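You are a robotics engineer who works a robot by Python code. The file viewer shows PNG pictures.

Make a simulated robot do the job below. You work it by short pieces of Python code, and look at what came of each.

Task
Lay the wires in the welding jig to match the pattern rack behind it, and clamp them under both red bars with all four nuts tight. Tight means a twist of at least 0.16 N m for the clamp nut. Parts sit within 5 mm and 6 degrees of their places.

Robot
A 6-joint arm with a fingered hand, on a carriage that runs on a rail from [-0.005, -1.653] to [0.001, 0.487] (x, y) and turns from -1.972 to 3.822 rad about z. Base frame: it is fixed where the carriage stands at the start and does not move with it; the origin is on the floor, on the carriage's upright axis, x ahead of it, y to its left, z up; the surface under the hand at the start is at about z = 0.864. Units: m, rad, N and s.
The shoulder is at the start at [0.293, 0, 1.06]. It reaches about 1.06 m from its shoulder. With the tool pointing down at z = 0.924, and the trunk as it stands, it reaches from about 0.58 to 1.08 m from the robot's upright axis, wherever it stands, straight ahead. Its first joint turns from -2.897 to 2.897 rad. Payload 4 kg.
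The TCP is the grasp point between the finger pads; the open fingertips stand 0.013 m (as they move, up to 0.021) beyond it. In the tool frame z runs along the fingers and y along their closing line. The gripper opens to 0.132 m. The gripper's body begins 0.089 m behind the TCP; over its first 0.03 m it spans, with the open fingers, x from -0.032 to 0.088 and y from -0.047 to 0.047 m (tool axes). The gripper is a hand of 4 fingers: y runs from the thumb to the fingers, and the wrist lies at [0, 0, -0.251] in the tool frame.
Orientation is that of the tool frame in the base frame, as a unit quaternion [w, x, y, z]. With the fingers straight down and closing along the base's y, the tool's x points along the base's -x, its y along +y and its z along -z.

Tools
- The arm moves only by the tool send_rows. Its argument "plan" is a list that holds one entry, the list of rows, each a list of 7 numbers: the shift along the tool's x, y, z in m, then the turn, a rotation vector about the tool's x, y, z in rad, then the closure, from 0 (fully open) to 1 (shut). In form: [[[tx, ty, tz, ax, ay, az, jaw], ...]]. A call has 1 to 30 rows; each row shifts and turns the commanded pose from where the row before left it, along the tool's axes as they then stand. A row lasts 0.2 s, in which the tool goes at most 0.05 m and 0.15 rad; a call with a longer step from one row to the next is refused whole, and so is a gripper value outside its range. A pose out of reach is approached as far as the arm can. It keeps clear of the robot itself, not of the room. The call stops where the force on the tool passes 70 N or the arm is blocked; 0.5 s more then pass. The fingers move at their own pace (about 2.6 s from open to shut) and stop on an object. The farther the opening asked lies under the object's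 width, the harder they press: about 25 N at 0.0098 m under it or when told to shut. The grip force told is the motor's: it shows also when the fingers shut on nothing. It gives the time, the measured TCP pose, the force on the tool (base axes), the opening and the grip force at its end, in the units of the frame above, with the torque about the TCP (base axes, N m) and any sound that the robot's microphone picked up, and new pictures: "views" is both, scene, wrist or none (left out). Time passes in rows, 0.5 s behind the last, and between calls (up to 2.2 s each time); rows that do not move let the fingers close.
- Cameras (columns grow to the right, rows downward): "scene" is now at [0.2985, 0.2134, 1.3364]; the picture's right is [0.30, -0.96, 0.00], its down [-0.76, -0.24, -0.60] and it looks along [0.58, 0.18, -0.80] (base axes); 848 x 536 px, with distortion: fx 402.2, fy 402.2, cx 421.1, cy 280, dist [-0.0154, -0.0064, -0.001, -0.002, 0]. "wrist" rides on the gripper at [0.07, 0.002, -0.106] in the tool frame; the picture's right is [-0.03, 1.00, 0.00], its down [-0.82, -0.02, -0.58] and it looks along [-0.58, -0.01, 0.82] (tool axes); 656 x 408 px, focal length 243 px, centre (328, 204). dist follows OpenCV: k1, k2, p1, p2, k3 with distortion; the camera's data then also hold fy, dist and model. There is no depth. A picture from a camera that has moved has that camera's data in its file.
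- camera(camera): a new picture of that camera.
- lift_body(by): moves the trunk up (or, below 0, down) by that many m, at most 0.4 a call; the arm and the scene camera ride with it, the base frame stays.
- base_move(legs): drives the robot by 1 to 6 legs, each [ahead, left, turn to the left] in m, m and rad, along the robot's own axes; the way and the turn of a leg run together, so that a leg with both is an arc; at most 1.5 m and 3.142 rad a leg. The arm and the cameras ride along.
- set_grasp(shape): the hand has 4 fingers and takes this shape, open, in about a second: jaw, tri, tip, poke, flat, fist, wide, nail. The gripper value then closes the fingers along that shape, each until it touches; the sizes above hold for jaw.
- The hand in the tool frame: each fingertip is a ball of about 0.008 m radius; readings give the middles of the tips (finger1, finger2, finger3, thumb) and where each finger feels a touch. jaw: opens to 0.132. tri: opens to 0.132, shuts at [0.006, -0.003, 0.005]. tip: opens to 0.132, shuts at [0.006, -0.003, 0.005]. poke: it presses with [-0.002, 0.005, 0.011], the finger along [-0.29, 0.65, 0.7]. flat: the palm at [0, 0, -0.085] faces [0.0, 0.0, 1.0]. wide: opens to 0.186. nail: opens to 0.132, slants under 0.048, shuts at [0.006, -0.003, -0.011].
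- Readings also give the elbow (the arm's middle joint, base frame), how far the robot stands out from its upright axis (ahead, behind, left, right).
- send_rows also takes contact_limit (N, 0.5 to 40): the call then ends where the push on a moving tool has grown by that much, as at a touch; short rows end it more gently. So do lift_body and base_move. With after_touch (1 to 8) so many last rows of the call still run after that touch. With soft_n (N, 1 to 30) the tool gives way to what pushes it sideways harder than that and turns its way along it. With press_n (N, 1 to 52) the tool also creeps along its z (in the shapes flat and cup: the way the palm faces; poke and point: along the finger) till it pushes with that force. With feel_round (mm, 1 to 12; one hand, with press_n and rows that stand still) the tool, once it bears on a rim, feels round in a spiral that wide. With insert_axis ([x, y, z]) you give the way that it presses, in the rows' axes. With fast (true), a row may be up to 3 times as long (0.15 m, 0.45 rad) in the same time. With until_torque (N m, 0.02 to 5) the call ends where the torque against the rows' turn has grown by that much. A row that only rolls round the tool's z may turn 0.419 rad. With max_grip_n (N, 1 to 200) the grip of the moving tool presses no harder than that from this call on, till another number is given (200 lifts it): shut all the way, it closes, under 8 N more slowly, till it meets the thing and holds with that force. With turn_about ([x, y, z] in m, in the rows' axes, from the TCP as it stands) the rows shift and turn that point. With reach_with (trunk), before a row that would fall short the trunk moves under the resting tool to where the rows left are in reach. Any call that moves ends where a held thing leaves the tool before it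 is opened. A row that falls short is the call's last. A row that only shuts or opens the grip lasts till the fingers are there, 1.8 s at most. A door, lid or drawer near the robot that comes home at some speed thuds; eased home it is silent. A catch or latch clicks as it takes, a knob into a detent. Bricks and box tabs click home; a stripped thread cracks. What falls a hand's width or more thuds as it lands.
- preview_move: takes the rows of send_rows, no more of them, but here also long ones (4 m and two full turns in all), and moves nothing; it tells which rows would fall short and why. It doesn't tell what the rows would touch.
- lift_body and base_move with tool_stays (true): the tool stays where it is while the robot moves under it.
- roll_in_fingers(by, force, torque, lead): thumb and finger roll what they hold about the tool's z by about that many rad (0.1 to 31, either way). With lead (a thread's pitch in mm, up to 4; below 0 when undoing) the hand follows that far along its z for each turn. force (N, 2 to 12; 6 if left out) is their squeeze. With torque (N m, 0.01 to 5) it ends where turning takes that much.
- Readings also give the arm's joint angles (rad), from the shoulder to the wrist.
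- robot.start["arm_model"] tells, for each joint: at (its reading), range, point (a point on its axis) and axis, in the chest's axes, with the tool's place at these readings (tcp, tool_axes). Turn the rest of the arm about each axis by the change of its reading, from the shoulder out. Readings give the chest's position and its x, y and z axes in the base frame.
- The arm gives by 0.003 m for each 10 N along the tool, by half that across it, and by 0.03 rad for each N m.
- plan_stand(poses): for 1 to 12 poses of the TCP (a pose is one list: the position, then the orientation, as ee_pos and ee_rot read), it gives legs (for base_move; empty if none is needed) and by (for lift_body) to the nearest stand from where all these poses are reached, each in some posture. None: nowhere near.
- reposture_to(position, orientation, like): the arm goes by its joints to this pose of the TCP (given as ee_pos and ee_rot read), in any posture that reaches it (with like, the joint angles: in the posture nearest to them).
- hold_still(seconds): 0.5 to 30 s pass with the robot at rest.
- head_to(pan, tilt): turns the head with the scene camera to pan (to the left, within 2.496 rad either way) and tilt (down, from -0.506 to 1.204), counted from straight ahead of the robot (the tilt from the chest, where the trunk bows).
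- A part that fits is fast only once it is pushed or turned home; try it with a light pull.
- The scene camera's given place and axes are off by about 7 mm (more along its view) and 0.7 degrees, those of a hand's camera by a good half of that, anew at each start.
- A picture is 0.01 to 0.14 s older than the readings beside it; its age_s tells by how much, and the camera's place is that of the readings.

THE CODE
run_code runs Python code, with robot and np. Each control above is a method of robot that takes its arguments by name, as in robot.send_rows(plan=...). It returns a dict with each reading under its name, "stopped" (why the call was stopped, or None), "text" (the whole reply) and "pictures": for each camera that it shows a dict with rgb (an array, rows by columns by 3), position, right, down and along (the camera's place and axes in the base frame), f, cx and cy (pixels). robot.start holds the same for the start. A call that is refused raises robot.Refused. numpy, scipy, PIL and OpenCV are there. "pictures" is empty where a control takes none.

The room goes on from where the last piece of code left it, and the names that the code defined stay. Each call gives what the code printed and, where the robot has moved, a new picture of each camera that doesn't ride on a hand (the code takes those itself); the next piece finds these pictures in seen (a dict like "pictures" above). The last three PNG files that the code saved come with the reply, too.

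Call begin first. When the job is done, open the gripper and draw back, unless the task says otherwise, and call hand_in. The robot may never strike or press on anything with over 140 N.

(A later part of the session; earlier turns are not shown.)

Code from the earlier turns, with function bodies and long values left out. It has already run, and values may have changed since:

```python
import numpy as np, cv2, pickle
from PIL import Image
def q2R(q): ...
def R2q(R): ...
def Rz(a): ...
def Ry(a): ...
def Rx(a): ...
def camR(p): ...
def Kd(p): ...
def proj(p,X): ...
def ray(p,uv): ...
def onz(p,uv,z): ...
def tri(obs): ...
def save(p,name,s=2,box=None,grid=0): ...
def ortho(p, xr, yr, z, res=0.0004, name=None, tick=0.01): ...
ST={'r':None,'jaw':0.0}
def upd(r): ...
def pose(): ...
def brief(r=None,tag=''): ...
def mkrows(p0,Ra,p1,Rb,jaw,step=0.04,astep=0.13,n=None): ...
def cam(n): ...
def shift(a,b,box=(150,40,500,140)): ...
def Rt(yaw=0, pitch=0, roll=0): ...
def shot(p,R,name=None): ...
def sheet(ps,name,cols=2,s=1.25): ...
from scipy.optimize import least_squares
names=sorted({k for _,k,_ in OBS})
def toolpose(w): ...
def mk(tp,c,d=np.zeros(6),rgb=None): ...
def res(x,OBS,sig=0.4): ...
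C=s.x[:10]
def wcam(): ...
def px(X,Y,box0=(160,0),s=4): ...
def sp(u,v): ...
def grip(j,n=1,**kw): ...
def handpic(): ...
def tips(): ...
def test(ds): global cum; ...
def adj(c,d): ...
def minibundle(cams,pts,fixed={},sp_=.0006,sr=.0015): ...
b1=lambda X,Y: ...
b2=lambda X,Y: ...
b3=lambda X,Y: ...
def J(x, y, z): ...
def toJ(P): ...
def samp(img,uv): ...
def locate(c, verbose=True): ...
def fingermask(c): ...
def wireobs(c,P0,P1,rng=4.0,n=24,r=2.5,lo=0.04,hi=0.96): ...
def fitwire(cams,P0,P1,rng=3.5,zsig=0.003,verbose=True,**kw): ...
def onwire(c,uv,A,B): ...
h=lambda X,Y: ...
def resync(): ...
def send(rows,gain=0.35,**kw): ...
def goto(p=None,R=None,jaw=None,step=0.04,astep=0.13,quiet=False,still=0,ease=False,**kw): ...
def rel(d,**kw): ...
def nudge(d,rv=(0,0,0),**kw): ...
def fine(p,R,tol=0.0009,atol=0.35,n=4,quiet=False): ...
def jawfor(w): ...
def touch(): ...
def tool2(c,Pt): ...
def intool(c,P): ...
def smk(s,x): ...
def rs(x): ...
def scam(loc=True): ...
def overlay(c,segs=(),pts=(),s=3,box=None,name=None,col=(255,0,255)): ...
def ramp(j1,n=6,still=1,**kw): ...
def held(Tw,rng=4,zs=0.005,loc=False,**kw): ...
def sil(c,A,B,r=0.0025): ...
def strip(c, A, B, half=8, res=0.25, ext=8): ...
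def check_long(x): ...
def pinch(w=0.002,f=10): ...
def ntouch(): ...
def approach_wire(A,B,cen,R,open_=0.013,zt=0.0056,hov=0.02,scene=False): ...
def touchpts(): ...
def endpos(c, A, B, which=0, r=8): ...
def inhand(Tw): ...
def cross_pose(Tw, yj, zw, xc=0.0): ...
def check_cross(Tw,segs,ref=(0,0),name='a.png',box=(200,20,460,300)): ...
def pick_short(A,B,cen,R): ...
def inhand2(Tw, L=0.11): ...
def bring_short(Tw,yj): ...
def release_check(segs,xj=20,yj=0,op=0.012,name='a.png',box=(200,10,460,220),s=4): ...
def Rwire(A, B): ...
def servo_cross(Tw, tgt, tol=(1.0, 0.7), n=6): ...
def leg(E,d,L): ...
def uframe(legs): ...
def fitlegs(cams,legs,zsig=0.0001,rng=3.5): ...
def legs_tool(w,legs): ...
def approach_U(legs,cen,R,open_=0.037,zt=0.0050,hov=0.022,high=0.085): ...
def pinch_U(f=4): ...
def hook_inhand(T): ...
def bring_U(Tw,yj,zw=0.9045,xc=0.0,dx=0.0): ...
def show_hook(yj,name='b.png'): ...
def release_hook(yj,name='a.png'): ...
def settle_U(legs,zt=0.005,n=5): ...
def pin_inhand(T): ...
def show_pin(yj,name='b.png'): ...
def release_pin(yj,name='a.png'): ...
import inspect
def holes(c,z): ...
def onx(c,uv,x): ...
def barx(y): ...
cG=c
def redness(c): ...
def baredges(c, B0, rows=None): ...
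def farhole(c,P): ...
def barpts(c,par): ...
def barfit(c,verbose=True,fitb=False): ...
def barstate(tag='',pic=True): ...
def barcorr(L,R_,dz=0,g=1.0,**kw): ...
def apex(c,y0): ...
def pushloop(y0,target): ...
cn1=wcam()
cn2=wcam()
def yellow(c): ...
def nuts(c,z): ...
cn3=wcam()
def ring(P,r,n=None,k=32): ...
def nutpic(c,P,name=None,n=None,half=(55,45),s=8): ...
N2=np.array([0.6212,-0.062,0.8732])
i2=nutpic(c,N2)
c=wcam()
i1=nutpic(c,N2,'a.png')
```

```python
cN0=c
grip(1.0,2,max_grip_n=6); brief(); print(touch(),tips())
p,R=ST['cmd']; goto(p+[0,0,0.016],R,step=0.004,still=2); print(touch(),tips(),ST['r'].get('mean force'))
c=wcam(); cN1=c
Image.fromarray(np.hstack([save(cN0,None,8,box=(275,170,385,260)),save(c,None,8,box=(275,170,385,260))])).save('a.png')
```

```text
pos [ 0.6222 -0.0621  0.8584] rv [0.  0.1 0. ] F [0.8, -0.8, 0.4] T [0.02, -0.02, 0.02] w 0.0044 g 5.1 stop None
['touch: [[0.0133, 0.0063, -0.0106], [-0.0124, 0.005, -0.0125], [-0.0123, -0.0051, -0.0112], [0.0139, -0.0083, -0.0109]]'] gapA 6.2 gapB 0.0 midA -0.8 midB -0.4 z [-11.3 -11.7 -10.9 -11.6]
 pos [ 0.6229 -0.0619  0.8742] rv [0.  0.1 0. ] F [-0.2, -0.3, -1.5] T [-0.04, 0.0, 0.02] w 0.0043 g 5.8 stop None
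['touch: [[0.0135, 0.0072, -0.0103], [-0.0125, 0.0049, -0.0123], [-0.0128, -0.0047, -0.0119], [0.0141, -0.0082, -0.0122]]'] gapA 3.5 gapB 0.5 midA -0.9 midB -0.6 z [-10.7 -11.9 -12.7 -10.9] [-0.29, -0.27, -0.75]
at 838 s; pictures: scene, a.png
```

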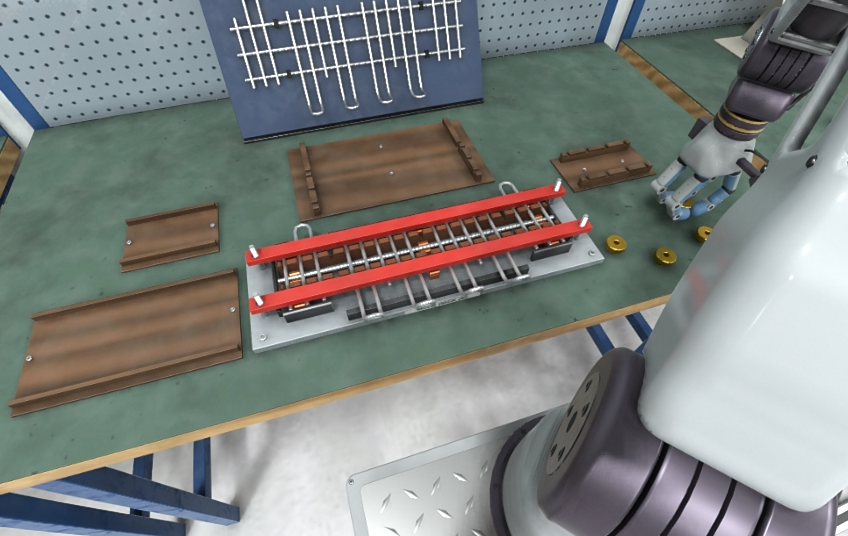

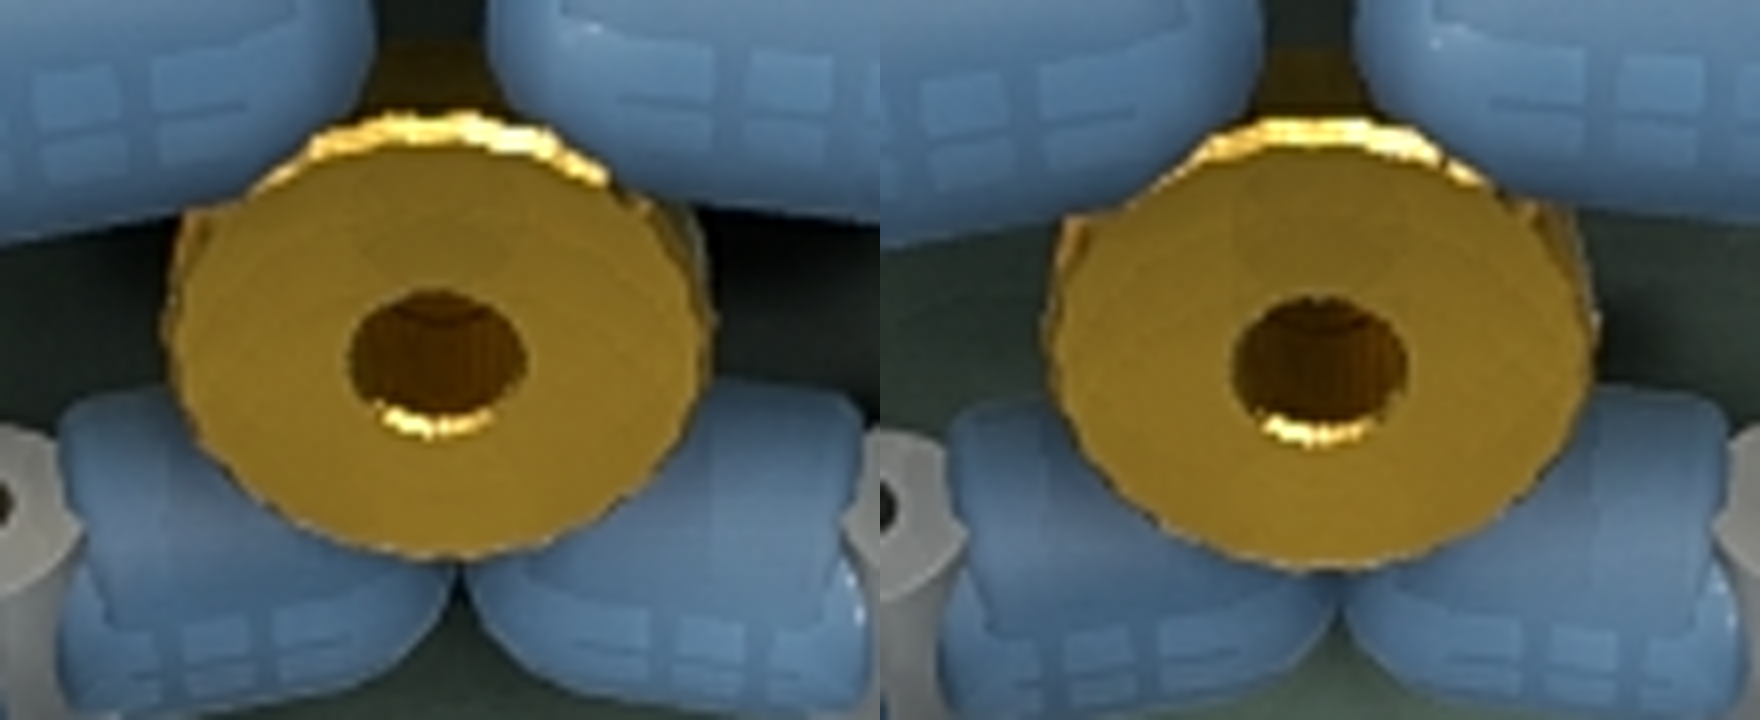

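```python
def nutfit(c,T0=None,verbose=True):
    # centre of the nut's top face in the tool frame, from the far rim and the hole
    p,R=c['tp']; T=np.array([0.0005,0,-0.0152]) if T0 is None else np.array(T0)
    f=yellow(c); br=c['rgb'].astype(np.float32)[...,0]
    for it in range(3):
        Q=[];rr=[]
        for a in np.radians(np.arange(85,276,5)):
            d=np.array([np.cos(a),np.sin(a),0]); ts=np.arange(0.011,0.019,0.0001)
            uv=proj(c,p+(T+d*ts[:,None])@R.T); v=samp(f,uv); th=(np.median(v[:10])+v[-8:].mean())/2
            k=np.argmax(v<th)
            if k>0 and np.median(v[:10])-v[-8:].mean()>25: Q.append(uv[k]); rr.append(0.0148)
        n1=len(Q)
        for a in np.radians(np.r_[np.arange(-130,131,10)]):
            d=np.array([np.cos(a),np.sin(a),0]); ts=np.arange(0.002,0.008,0.0001)
            uv=proj(c,p+(T+d*ts[:,None])@R.T); v=samp(br,uv); th=(np.median(v[:8])+v[-8:].mean())/2
            k=np.argmax(v>th)
            if k>0 and v[-8:].mean()-np.median(v[:8])>20: Q.append(uv[k]); rr.append(0.00475)
        Q=np.array(Q); rr=np.array(rr); vv=ray(c,Q)@R; o=(c['position']-p)@R
        def rs(x):
            X=o+vv*((x[2]-o[2])/vv[:,2])[:,None]; return (np.linalg.norm(X[:,:2]-x[:2],axis=1)-rr)*1e3
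        s=least_squares(rs,T,loss='soft_l1',f_scale=0.2,x_scale=1e-3); T=s.x
    if verbose: print('nut in tool',np.round(T*1e3,2),'n',n1,len(Q)-n1,'res',np.round(np.median(np.abs(s.fun)),2),'base',np.round(p+R@T,4))
    return T
nutfit(cN0); Tn=nutfit(cN1)
goto([0.623,-0.06,0.955],Rt(0,0),step=0.02,quiet=True)
S=J(40,-232,0.9205)
YAW0=80
goto([S[0],S[1],0.955],Rt(YAW0,0),step=0.02,quiet=True,ease=True)
goto([S[0],S[1],0.942],Rt(YAW0,0),step=0.006,still=1); print(ST['r']["joints allow a turn about the tool's z of"],touch())
c=wcam(); Tn=nutfit(c)
overlay(c,ring(S,0.0035)+ring(S-[0,0,0.019],0.005)+ring(c['tp'][0]+c['tp'][1]@Tn,0.015),s=6,box=(230,90,430,260),name='a.png'); save(c,'b.png',2)
```

```text
nut in tool [ -0.16  -0.7  -14.43] n 39 27 res 0.09 base [ 0.6221 -0.0631  0.8727]
nut in tool [  0.01  -0.6  -15.42] n 39 27 res 0.1 base [ 0.6221 -0.0627  0.8898]
 pos [0.6727 0.0713 0.954 ] rv [-1.1  1.4 51.7] F [-0.6, 0.1, -0.8] T [-0.01, 0.03, 0.0] w 0.0043 g 5.9 stop None
[5.934, 0.0] ['touch: [[0.0135, 0.007, -0.0106], [-0.0131, 0.0048, -0.0114], [-0.013, -0.0049, -0.0118], [0.0142, -0.0089, -0.0118]]']
nut in tool [-8.16  1.55 -8.39] n 0 10 res 0.0 base [0.6547 0.0529 1.0089]
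code25:19: RuntimeWarning: invalid value encountered in cast
  q=f(np.array(A)+(np.array(B)-np.array(A))*np.linspace(0,1,12)[:,None]); cv2.polylines(im,[np.int32(q*16)],False,col,1,cv2.LINE_AA,4)
at 842 s; pictures: scene, a.png, b.png
```

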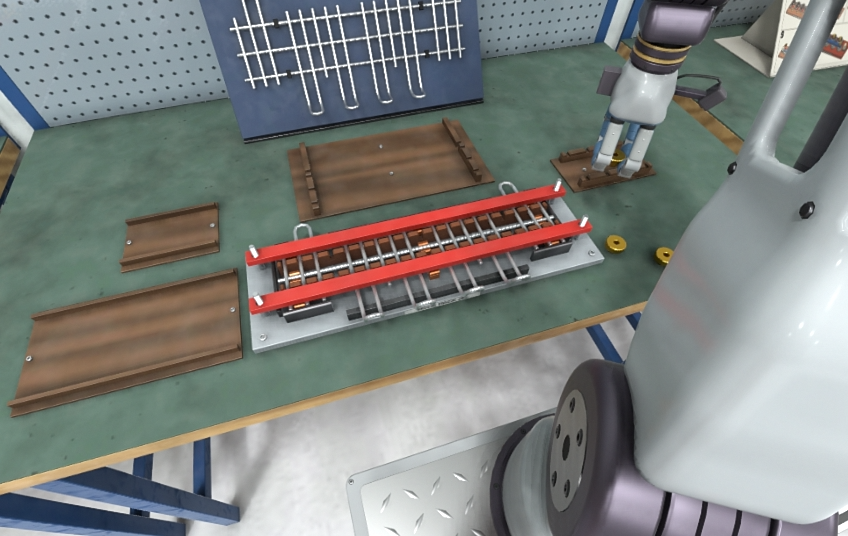

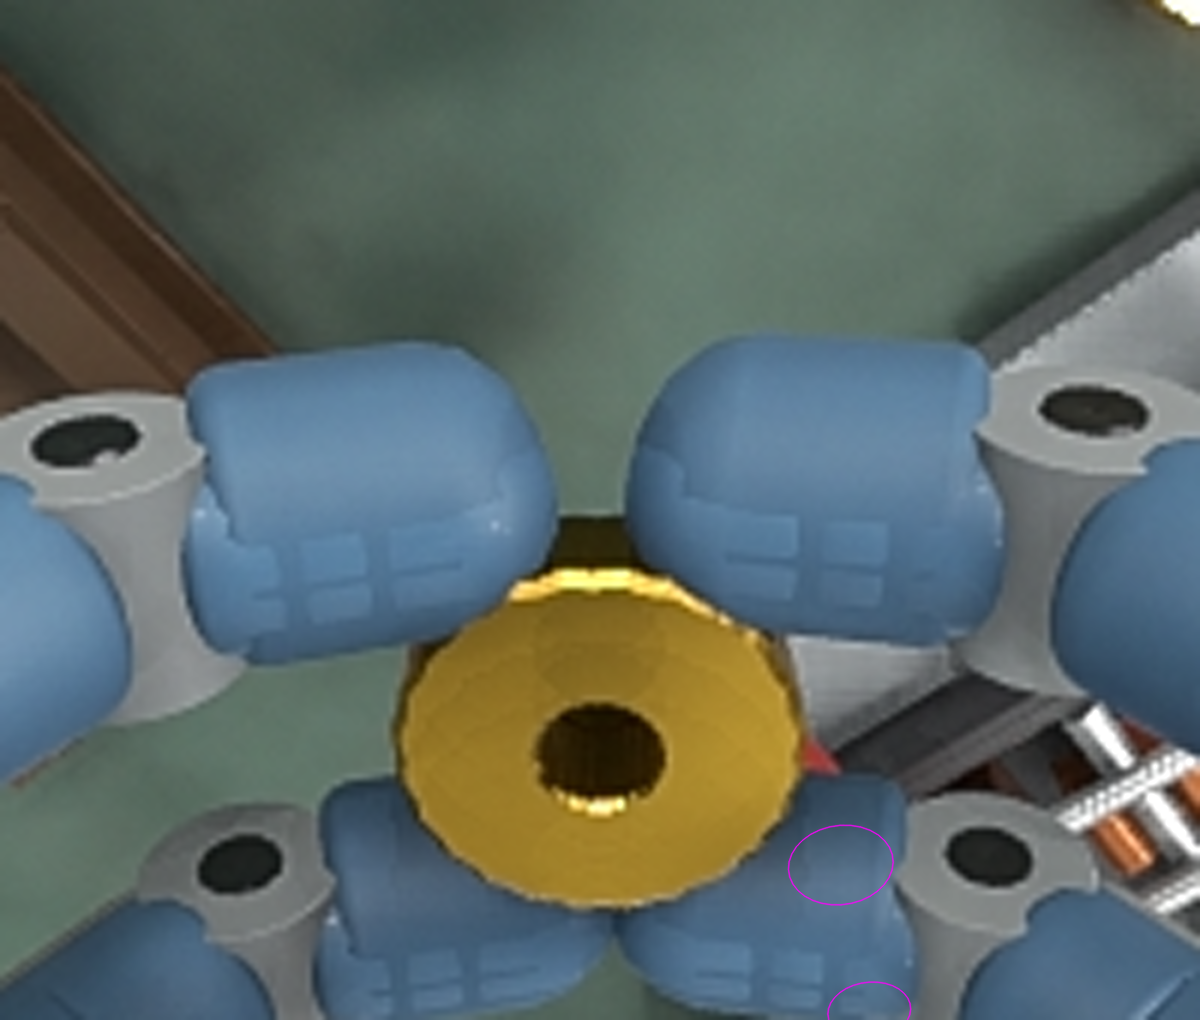

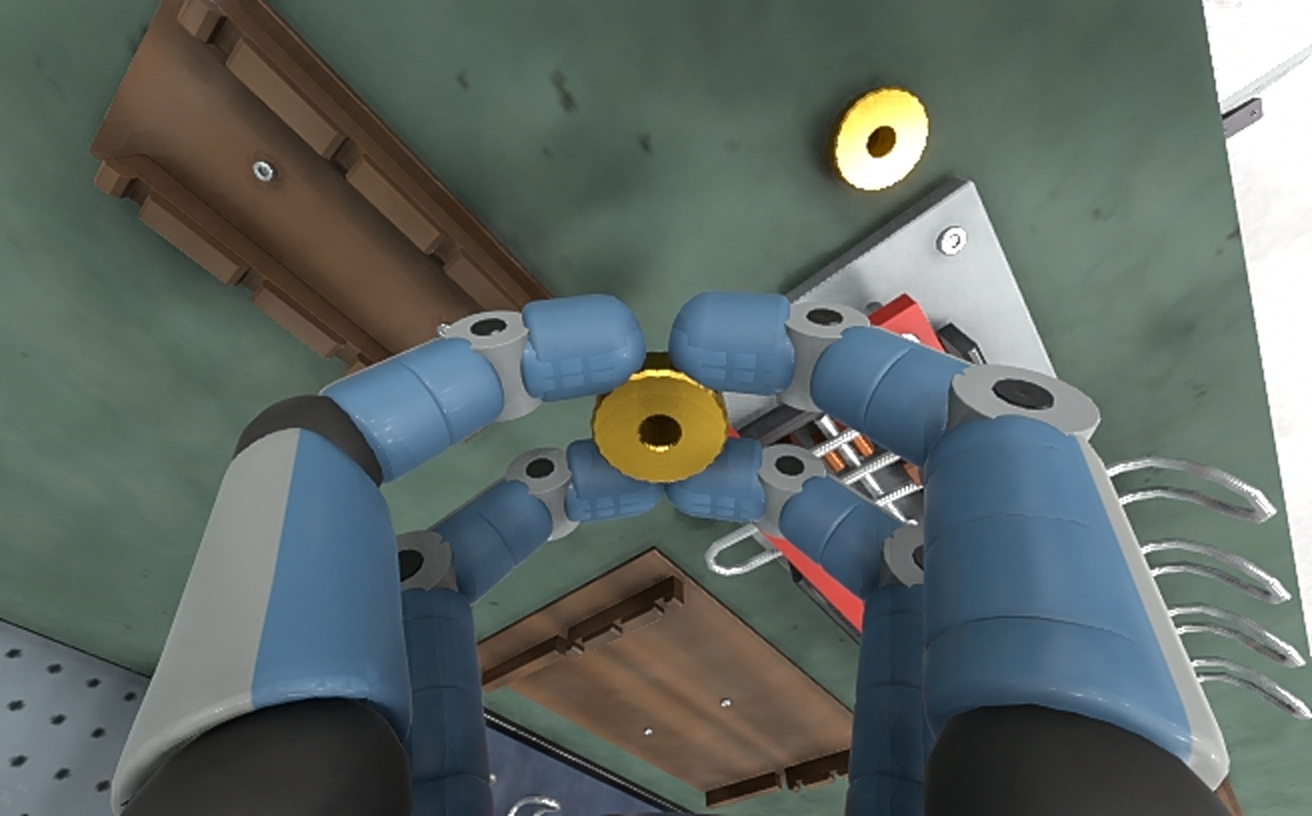

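```python
import dis
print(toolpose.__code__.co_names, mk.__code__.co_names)
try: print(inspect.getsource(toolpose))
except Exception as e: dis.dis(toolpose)
w=cN1['raw']; p,R=cN1['tp']; print('cam in tool',R.T@(np.array(w['position'])-p))
for cc in (cN0,cG,cn3):
    w=cc['raw']; p,R=cc['tp']; print(repr(R.T@(np.array(w['position'])-p)))
print(ST['r']['text'])
```

```text
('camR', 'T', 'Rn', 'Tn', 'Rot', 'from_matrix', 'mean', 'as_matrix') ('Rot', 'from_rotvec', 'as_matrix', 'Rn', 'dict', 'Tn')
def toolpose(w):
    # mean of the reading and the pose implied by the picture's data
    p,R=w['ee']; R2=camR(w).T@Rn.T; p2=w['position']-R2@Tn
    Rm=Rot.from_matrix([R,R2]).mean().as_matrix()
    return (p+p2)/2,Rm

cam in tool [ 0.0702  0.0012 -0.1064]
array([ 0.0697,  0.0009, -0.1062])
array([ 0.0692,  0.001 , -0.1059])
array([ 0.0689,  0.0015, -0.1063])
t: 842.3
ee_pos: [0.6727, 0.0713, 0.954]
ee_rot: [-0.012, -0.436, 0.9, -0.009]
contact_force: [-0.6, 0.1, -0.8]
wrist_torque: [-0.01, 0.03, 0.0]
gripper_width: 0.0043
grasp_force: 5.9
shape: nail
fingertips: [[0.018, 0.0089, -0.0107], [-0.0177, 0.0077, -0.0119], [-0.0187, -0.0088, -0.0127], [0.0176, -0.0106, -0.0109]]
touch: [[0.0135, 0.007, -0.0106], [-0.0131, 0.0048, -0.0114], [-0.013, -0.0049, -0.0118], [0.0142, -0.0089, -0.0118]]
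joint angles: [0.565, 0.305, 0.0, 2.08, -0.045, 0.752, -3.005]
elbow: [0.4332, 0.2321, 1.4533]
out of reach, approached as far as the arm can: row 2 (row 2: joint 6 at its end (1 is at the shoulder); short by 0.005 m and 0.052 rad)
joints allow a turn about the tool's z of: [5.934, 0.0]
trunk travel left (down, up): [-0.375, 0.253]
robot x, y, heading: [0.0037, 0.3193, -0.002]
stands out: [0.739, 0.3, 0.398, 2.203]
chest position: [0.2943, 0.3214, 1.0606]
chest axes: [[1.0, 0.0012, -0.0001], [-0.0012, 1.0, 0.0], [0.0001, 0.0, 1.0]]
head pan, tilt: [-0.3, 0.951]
at 842 s; pictures: none, as the robot has not moved
```

```python
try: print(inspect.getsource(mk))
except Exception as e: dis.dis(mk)
print(C)
Tn=np.zeros(3)
vals=[]
for cc in (cN0,cN1,cG,cn3):
    p,R=cc['tp']; c2=mk((p,R),C); vals.append(R.T@(cc['position']-c2['position'])); print(repr(vals[-1]*1e3))
Tn=np.mean(vals,0)
for cc in (cN0,cG):
    print(toolpose(cc['raw'])[0]-cc['tp'][0])
# which globals do my helpers use?
import types
used={}
for k,f in list(globals().items()):
    if isinstance(f,types.FunctionType) and f.__globals__ is globals():
        def names(co):
            s={i.argval for i in dis.get_instructions(co) if i.opname=='LOAD_GLOBAL'}
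            for x in co.co_consts:
                if isinstance(x,types.CodeType): s|=names(x)
            return s
        for n in names(f.__code__):
            if n in globals() and not callable(globals()[n]) and not isinstance(globals()[n],types.ModuleType): used.setdefault(n,[]).append(k)
print(used)
```

```text
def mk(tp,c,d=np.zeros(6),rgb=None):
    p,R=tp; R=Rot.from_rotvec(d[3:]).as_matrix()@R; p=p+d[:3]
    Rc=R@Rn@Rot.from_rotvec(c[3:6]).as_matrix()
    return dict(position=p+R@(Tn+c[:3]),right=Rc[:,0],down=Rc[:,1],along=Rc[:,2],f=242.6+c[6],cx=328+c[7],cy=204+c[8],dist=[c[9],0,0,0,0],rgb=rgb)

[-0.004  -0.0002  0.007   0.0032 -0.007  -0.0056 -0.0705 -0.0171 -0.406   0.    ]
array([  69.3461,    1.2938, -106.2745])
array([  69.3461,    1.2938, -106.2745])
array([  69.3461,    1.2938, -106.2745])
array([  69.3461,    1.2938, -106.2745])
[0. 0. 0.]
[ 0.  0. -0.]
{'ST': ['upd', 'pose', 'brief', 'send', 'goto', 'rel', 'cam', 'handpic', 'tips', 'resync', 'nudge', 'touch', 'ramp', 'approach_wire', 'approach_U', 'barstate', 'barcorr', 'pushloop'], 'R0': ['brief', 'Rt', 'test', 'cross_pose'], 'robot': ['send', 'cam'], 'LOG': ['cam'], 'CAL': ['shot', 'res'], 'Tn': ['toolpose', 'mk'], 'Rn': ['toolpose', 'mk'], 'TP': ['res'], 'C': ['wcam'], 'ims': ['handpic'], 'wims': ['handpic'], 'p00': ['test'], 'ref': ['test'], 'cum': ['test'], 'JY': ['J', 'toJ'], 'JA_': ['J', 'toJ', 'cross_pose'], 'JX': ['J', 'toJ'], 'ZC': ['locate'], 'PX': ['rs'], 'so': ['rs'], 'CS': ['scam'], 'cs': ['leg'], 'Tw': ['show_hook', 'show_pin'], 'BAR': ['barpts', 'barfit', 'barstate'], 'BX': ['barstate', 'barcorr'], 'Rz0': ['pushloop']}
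at 842 s; pictures: none, as the robot has not moved
```

```python
resync()
YAW0=48
SS=J(40,-232,0.9205)
goto([0.6727,0.0713,0.955],Rt(YAW0,0),quiet=True)
goto([SS[0],SS[1],0.955],Rt(YAW0,0),step=0.02,quiet=True,ease=True)
goto([SS[0],SS[1],0.942],Rt(YAW0,0),step=0.006,still=1); print(ST['r']["joints allow a turn about the tool's z of"],touch())
c=wcam(); NT=nutfit(c)
overlay(c,ring(SS,0.0035)+ring(SS-[0,0,0.019],0.005)+ring(c['tp'][0]+c['tp'][1]@NT,0.015),s=6,box=(230,90,430,260),name='a.png'); save(c,'b.png',2)
```

```text
pos [0.6959 0.1339 0.9423] rv [-0.1  0.  48.2] F [0.1, 0.2, -0.7] T [0.02, 0.02, -0.01] w 0.0043 g 6.2 stop None
[5.76, -0.175] ['touch: [[0.0129, 0.0067, -0.0117], [-0.0131, 0.0042, -0.0122], [-0.0131, -0.0051, -0.0117], [0.0143, -0.0081, -0.0119]]']
nut in tool [ -0.13  -0.62 -15.34] n 39 27 res 0.09 base [0.6958 0.1329 0.9572]
at 846 s; pictures: scene, a.png, b.png
```

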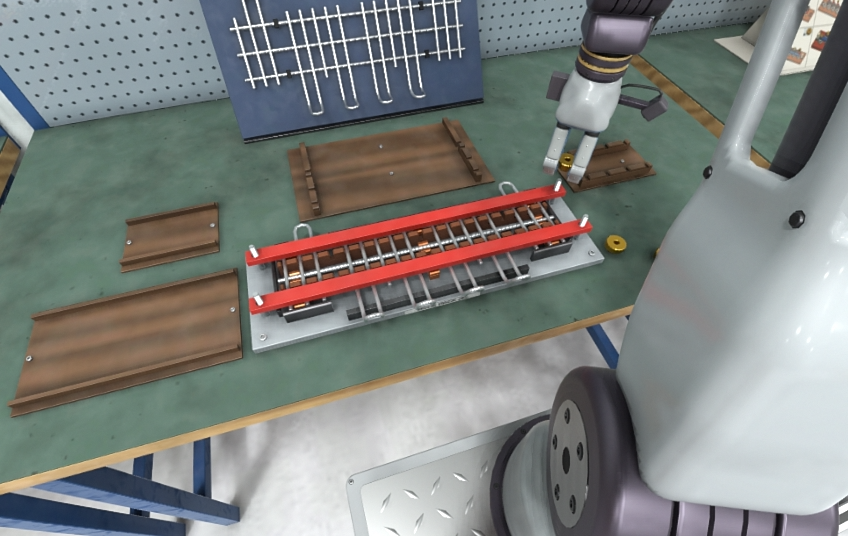

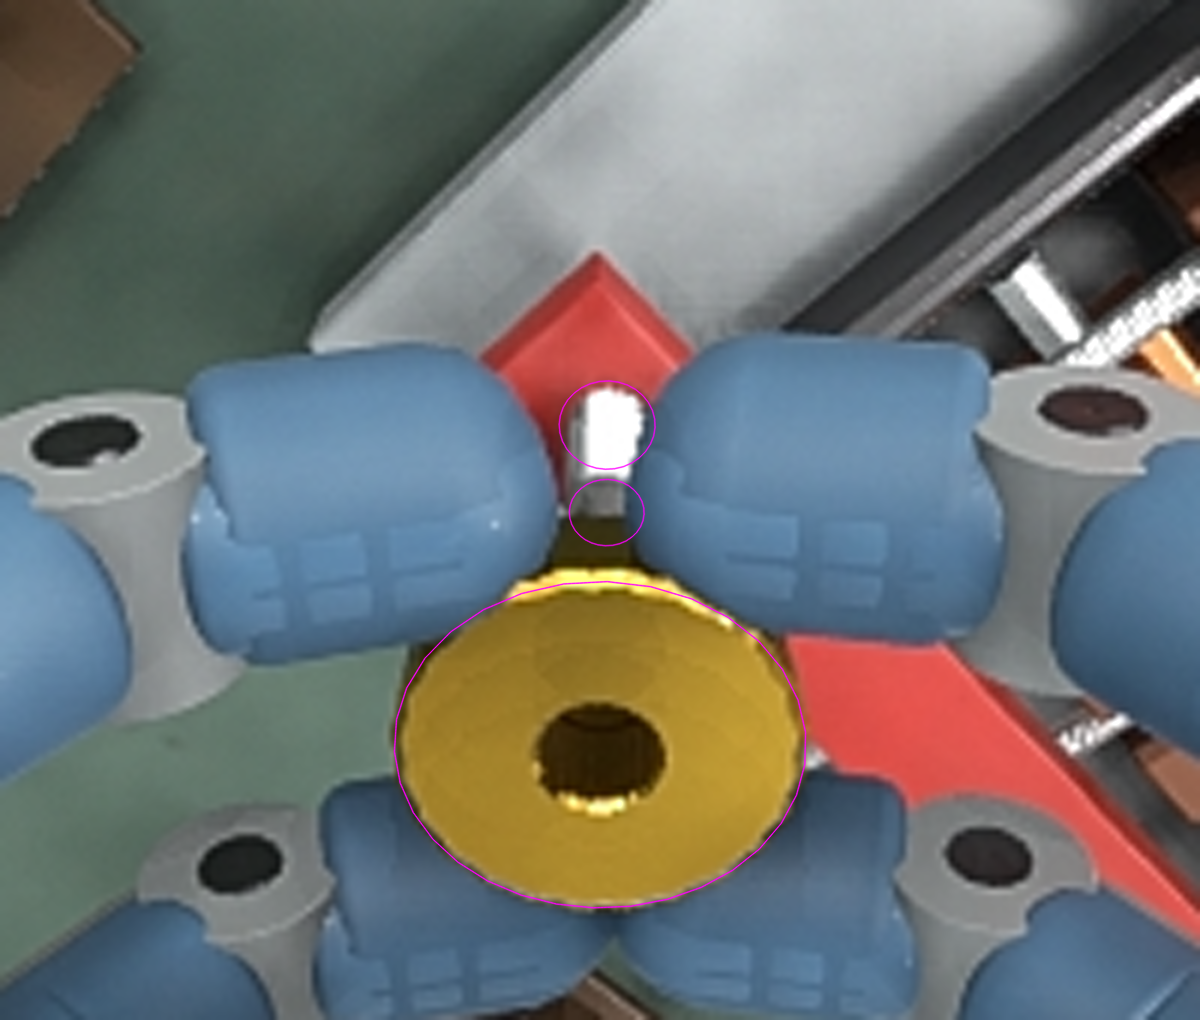

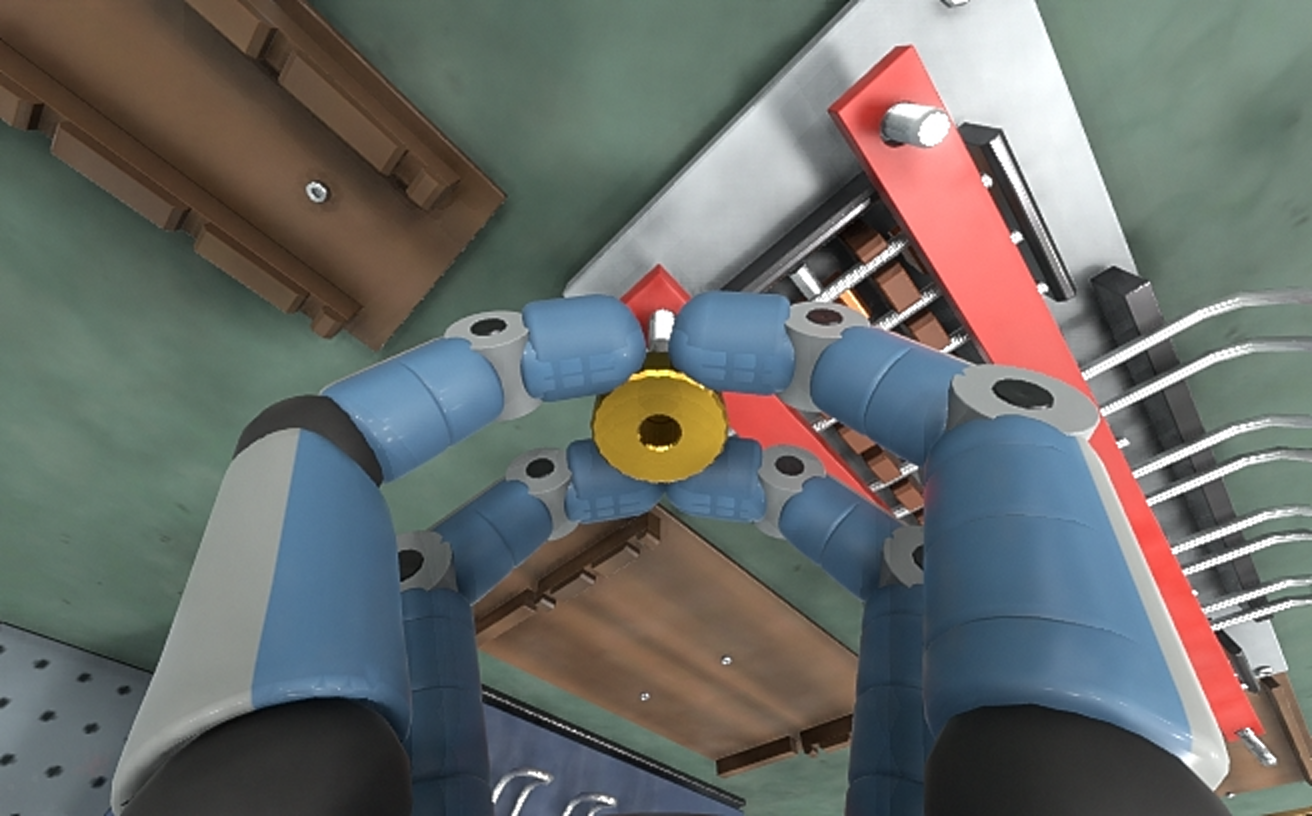

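```python
def nutpos(NT):
    c=wcam(); p,R=c['tp']; p=(p*2+pose()[0])/3; return p+R@NT,c
def center_over(SS,NT,z,Rg,n=5,tol=0.0006):
    goto(np.r_[(SS-Rg@NT)[:2],z],Rg,step=0.006,quiet=True,ease=True)
    for i in range(n):
        P,c=nutpos(NT); e=(SS-P)[:2]; print('  err',np.round(e*1e3,2),'z',round(pose()[0][2],4))
        if np.linalg.norm(e)<tol: break
        p,R=ST['cmd']; goto(p+np.r_[e*0.8,0],R,quiet=True)
    return c
c=center_over(SS,NT,0.920,Rt(YAW0,0))
p,R=ST['cmd']; goto(p+[0,0,-0.009],R,step=0.001,contact_limit=2); print(touch())
P,c=nutpos(NT); print(np.round((P-SS)*1e3,2)); nutfit(c)
save(c,'a.png',6,box=(230,120,430,270))
s=scam(); q=proj(s,SS)[0]; save(s,'s.png',10,box=(int(q[0])-40,int(q[1])-40,int(q[0])+40,int(q[1])+40))
```

```text
err [0.05 0.88] z 0.9205
  err [0.1  0.81] z 0.9206
  err [ 0.35 -1.68] z 0.9204
  err [0.38 1.31] z 0.9204
  err [-0.3  -1.87] z 0.9191
 pos [0.6948 0.1326 0.9157] rv [-0.1 -0.1 48.3] F [0.9, 1.8, -1.0] T [0.03, -0.02, 0.0] w 0.0043 g 5.7 stop stopped in row 7: the force on the tool changed by as much as was asked; the commanded pose now lies on the row's line, as far along as the tool got
['touch: [[0.0132, 0.0066, -0.0117], [-0.0139, 0.0048, -0.012], [-0.0134, -0.0055, -0.0122], [0.0132, -0.0076, -0.0118]]']
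[ 0.08 -0.51 10.77]
nut in tool [  0.11  -0.53 -15.78] n 39 27 res 0.1 base [0.695  0.1323 0.9318]
at 852 s; pictures: scene, a.png, s.png
```

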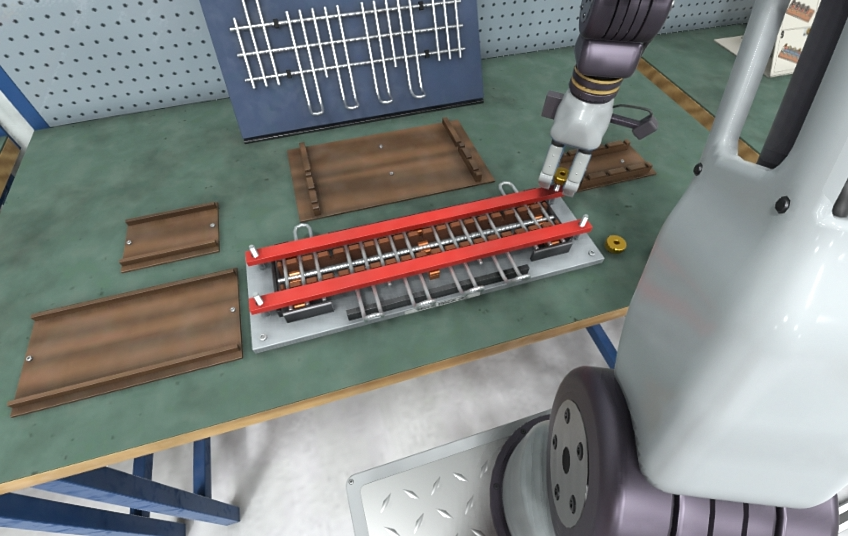

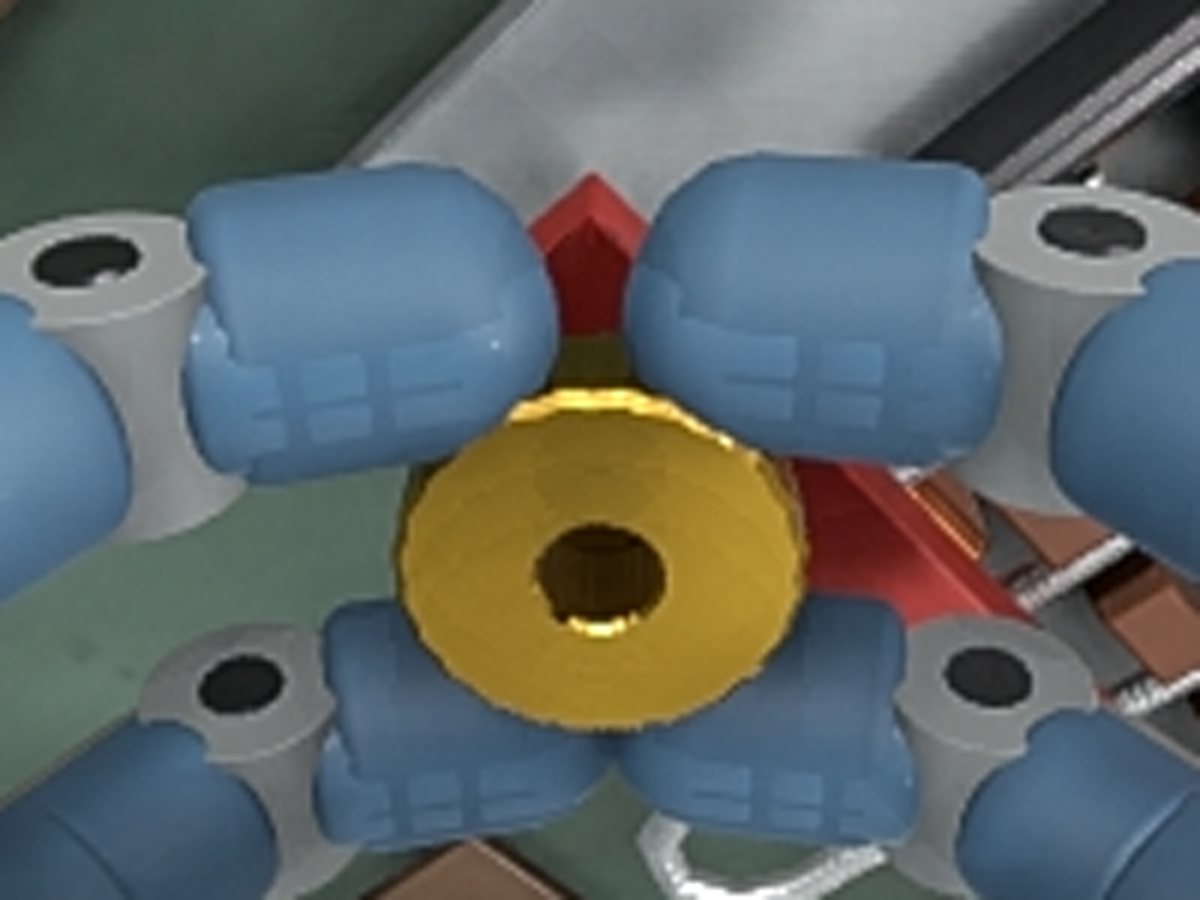

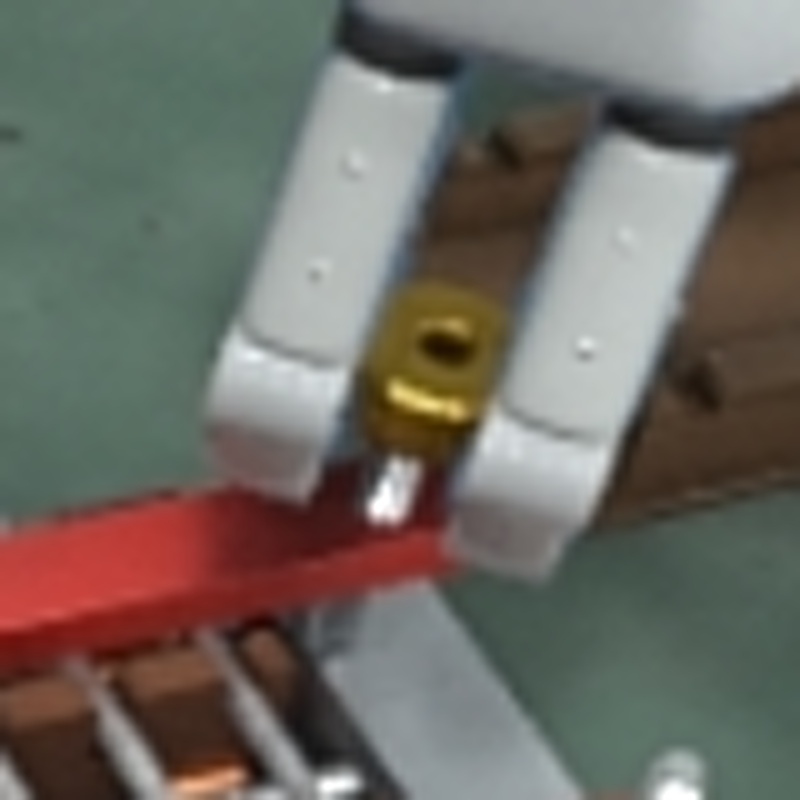

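```python
def snd(r): return [l for l in r['text'].split('\n') if any(k in l for k in ('sound','click','crack','thud','press','felt','sank','stop','roll','turn','reach')) and 'joints allow' not in l]
resync(); 
r=send([[0,0,0,0,0,0,1.0]]*8,press_n=2.5); brief(); print(r.get('mean force'),snd(r))
resync()
P,c=nutpos(NT); print(np.round((P-SS)*1e3,2)); nutfit(c); print(touch())
save(c,'a.png',6,box=(230,120,430,270))
```

```text
pos [0.6946 0.134  0.9108] rv [-0.2 -0.2 48.3] F [0.3, 2.0, -0.4] T [-0.02, 0.02, 0.0] w 0.0043 g 5.7 stop None
[0.35, 0.97, -0.44] []
[-0.57  0.31  5.42]
nut in tool [  0.1   -0.43 -15.87] n 39 27 res 0.1 base [0.6941 0.1329 0.9263]
['touch: [[0.013, 0.0072, -0.0111], [-0.0139, 0.0056, -0.0119], [-0.014, -0.0055, -0.0127], [0.0147, -0.0081, -0.0124]]']
at 854 s; pictures: scene, a.png
```

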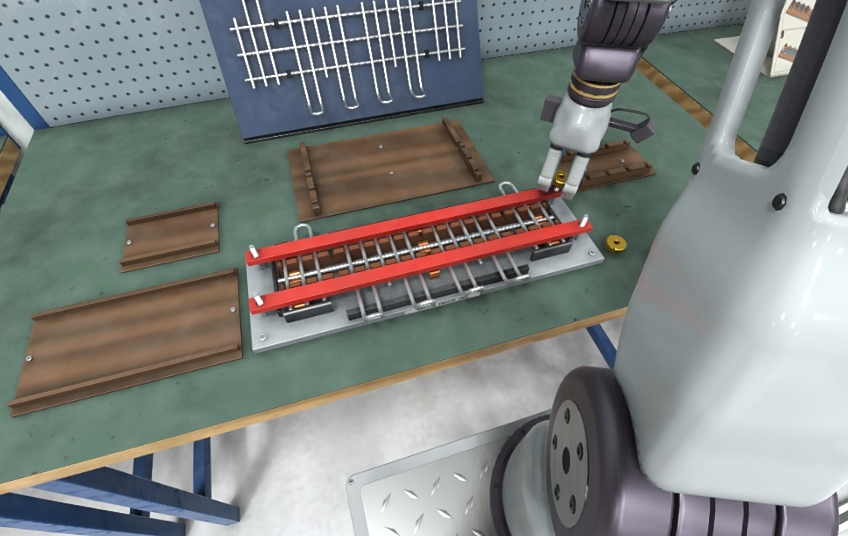

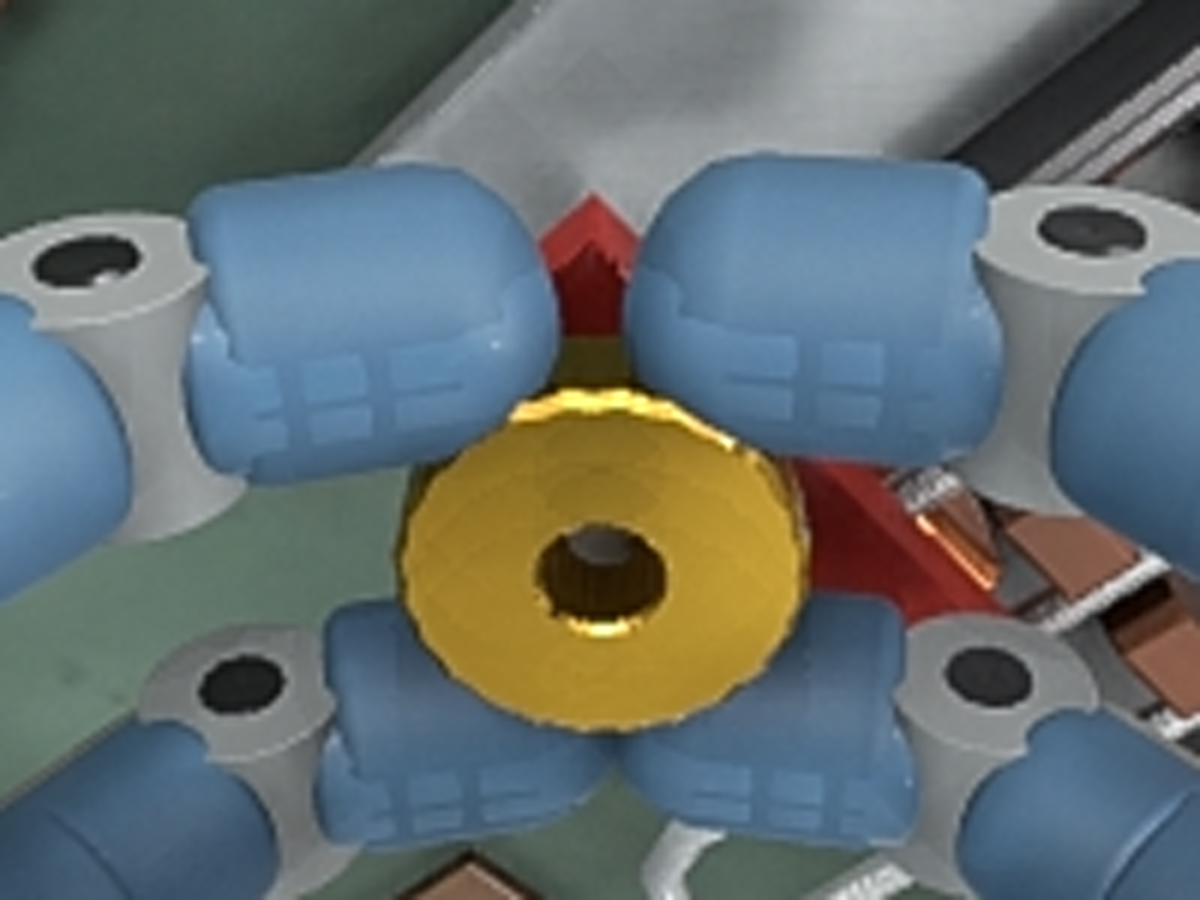

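```python
for i in range(3):
    r=send([[0,0,0,0,0,0,1.0]]*6,press_n=2.5); brief(); print(r.get('mean force'),snd(r)); resync()
    P,c=nutpos(NT); print(np.round((P-SS)*1e3,2)); nutfit(c)
    if r['contact_force'][2]>1.2 and r['mean force'][2]>0.8: break
print(touch()); save(c,'a.png',6,box=(230,120,430,270))
```

```text
pos [0.6947 0.1331 0.9065] rv [-0.4 -0.1 48.3] F [0.5, 2.1, -0.2] T [-0.04, 0.03, 0.01] w 0.0043 g 5.8 stop None
[0.56, 2.34, -0.27] []
[-0.11 -0.11  1.31]
nut in tool [  0.21  -0.37 -16.03] n 39 27 res 0.1 base [0.6946 0.1327 0.9225]
 pos [0.6944 0.1344 0.9044] rv [-0.4 -0.1 48.3] F [2.5, 4.2, 2.7] T [-0.09, 0.04, 0.0] w 0.0045 g 5.8 stop None
[2.11, 3.71, 0.57] []
[-0.17  1.07 -0.7 ]
nut in tool [ -1.06  -0.26 -15.37] n 39 20 res 0.09 base [0.6954 0.1348 0.9199]
 pos [0.6944 0.1344 0.9044] rv [-0.4 -0.1 48.3] F [1.4, 3.9, 2.7] T [-0.07, 0.03, 0.01] w 0.0045 g 6.4 stop None
[2.28, 4.5, 2.26] []
[-0.17  1.07 -0.7 ]
nut in tool [ -1.11  -0.25 -15.35] n 39 22 res 0.1 base [0.6955 0.1349 0.9198]
['touch: [[0.013, 0.0059, -0.0122], [-0.0135, 0.0047, -0.012], [-0.0141, -0.005, -0.0118], [0.0144, -0.0072, -0.0119]]']
at 858 s; pictures: scene, a.png
```

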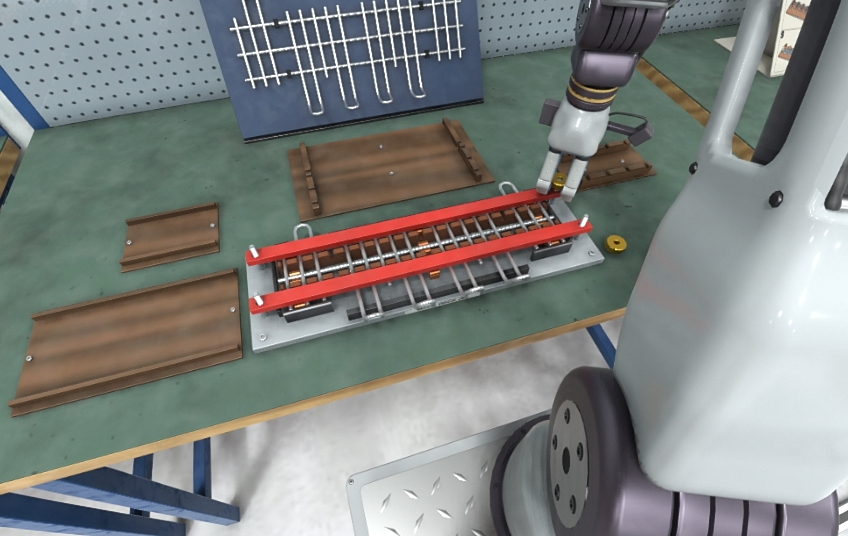

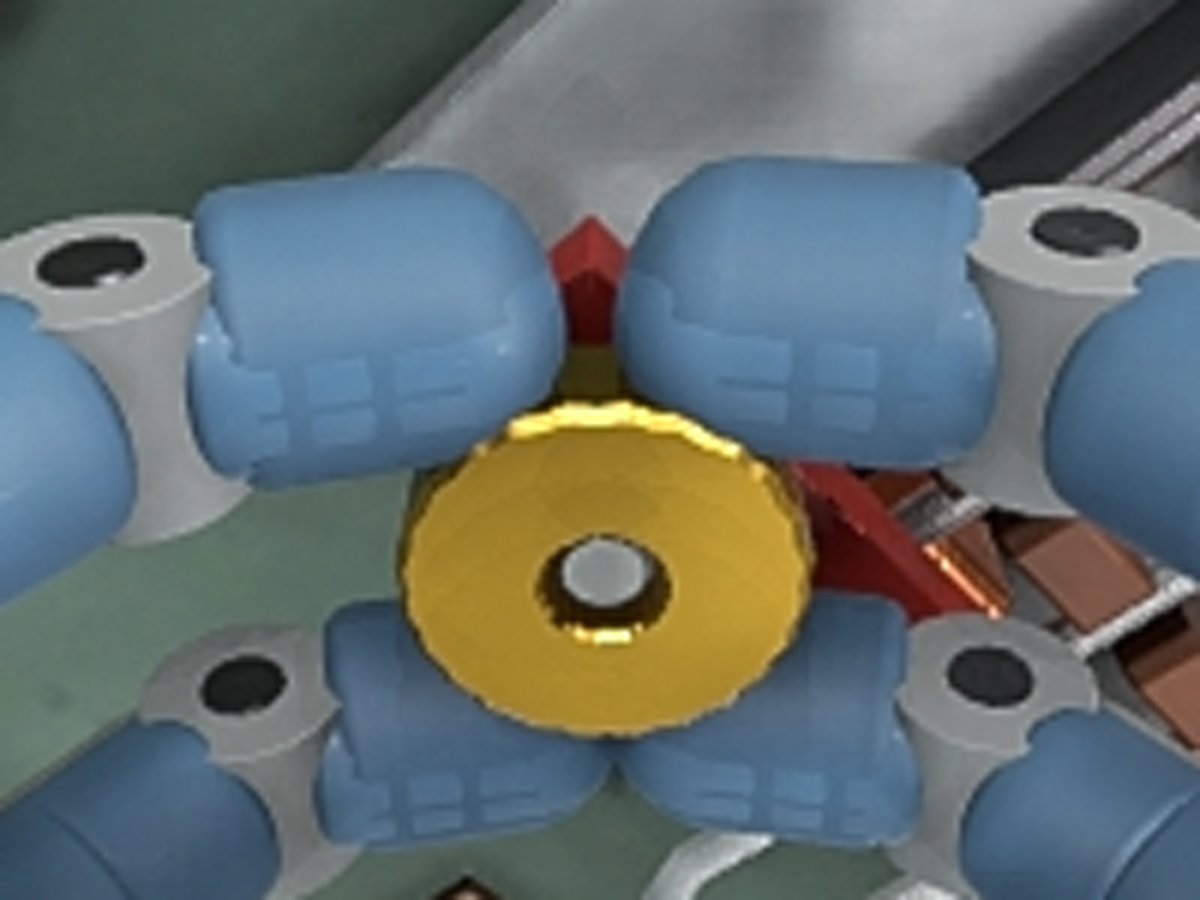

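```python
def fmean(n=3):
    r=send([[0,0,0,0,0,0,ST['jaw']]]*n); return np.array(r['mean force'])
def relieve(n=4,tol=1.3,k=0.00028):
    for i in range(n):
        F=fmean(); print('  F',F.round(1),pose()[0].round(4))
        if np.linalg.norm(F[:2])<tol: break
        d=F[:2]*k; d*=min(1,0.0015/np.linalg.norm(d))
        p,R=ST['cmd']; goto(p+np.r_[d,0],R,quiet=True)
relieve()
c=wcam(); NT=nutfit(c)
def yawnow():
    R=pose()[1]; return np.degrees(np.arctan2(-R[0,1],R[1,1]))
def spin(a,jaw=1.0,dz=0.0,row=0.2,**kw):
    n=int(np.ceil(abs(a)/row)); r=robot.send_rows(plan=[[[0,0,dz/n,0,0,a/n,jaw]]*n],**kw); upd(r); ST['jaw']=jaw; resync()
    print('spin %.2f'%a,'yaw %.1f'%yawnow(),'pos',r['ee_pos'],'F',r['contact_force'],'T',r['wrist_torque'],'g',r['grasp_force'],r['stopped'],snd(r)); return r
for i in range(2):
    r=spin(1.3,press_n=2,until_torque=0.1)
    if r['stopped']: break
c=wcam(); nutfit(c); save(c,'a.png',6,box=(230,120,430,270))
```

```text
F [1.2 4.  2.1] [0.6944 0.1344 0.9044]
  F [2.8 1.2 2.5] [0.6942 0.1347 0.9044]
  F [-0.8 -2.3  2.9] [0.6943 0.1349 0.9043]
  F [-2.4  0.1  3.2] [0.6945 0.1346 0.9042]
nut in tool [ -1.25  -0.29 -15.2 ] n 39 23 res 0.13 base [0.6956 0.1351 0.9195]
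spin 1.30 yaw -26.3 pos [0.6954, 0.1337, 0.9049] F [3.0, -3.0, 2.6] T [0.0, 0.04, 0.01] g 6.1 None []
spin 1.30 yaw -100.9 pos [0.6957, 0.1332, 0.9052] F [1.0, -4.4, 0.0] T [0.06, 0.02, 0.02] g 6.0 None []
nut in tool [ -0.94  -0.33 -15.59] n 39 0 res 0.07 base [0.6954 0.1319 0.9205]
at 866 s; pictures: scene, a.png
```

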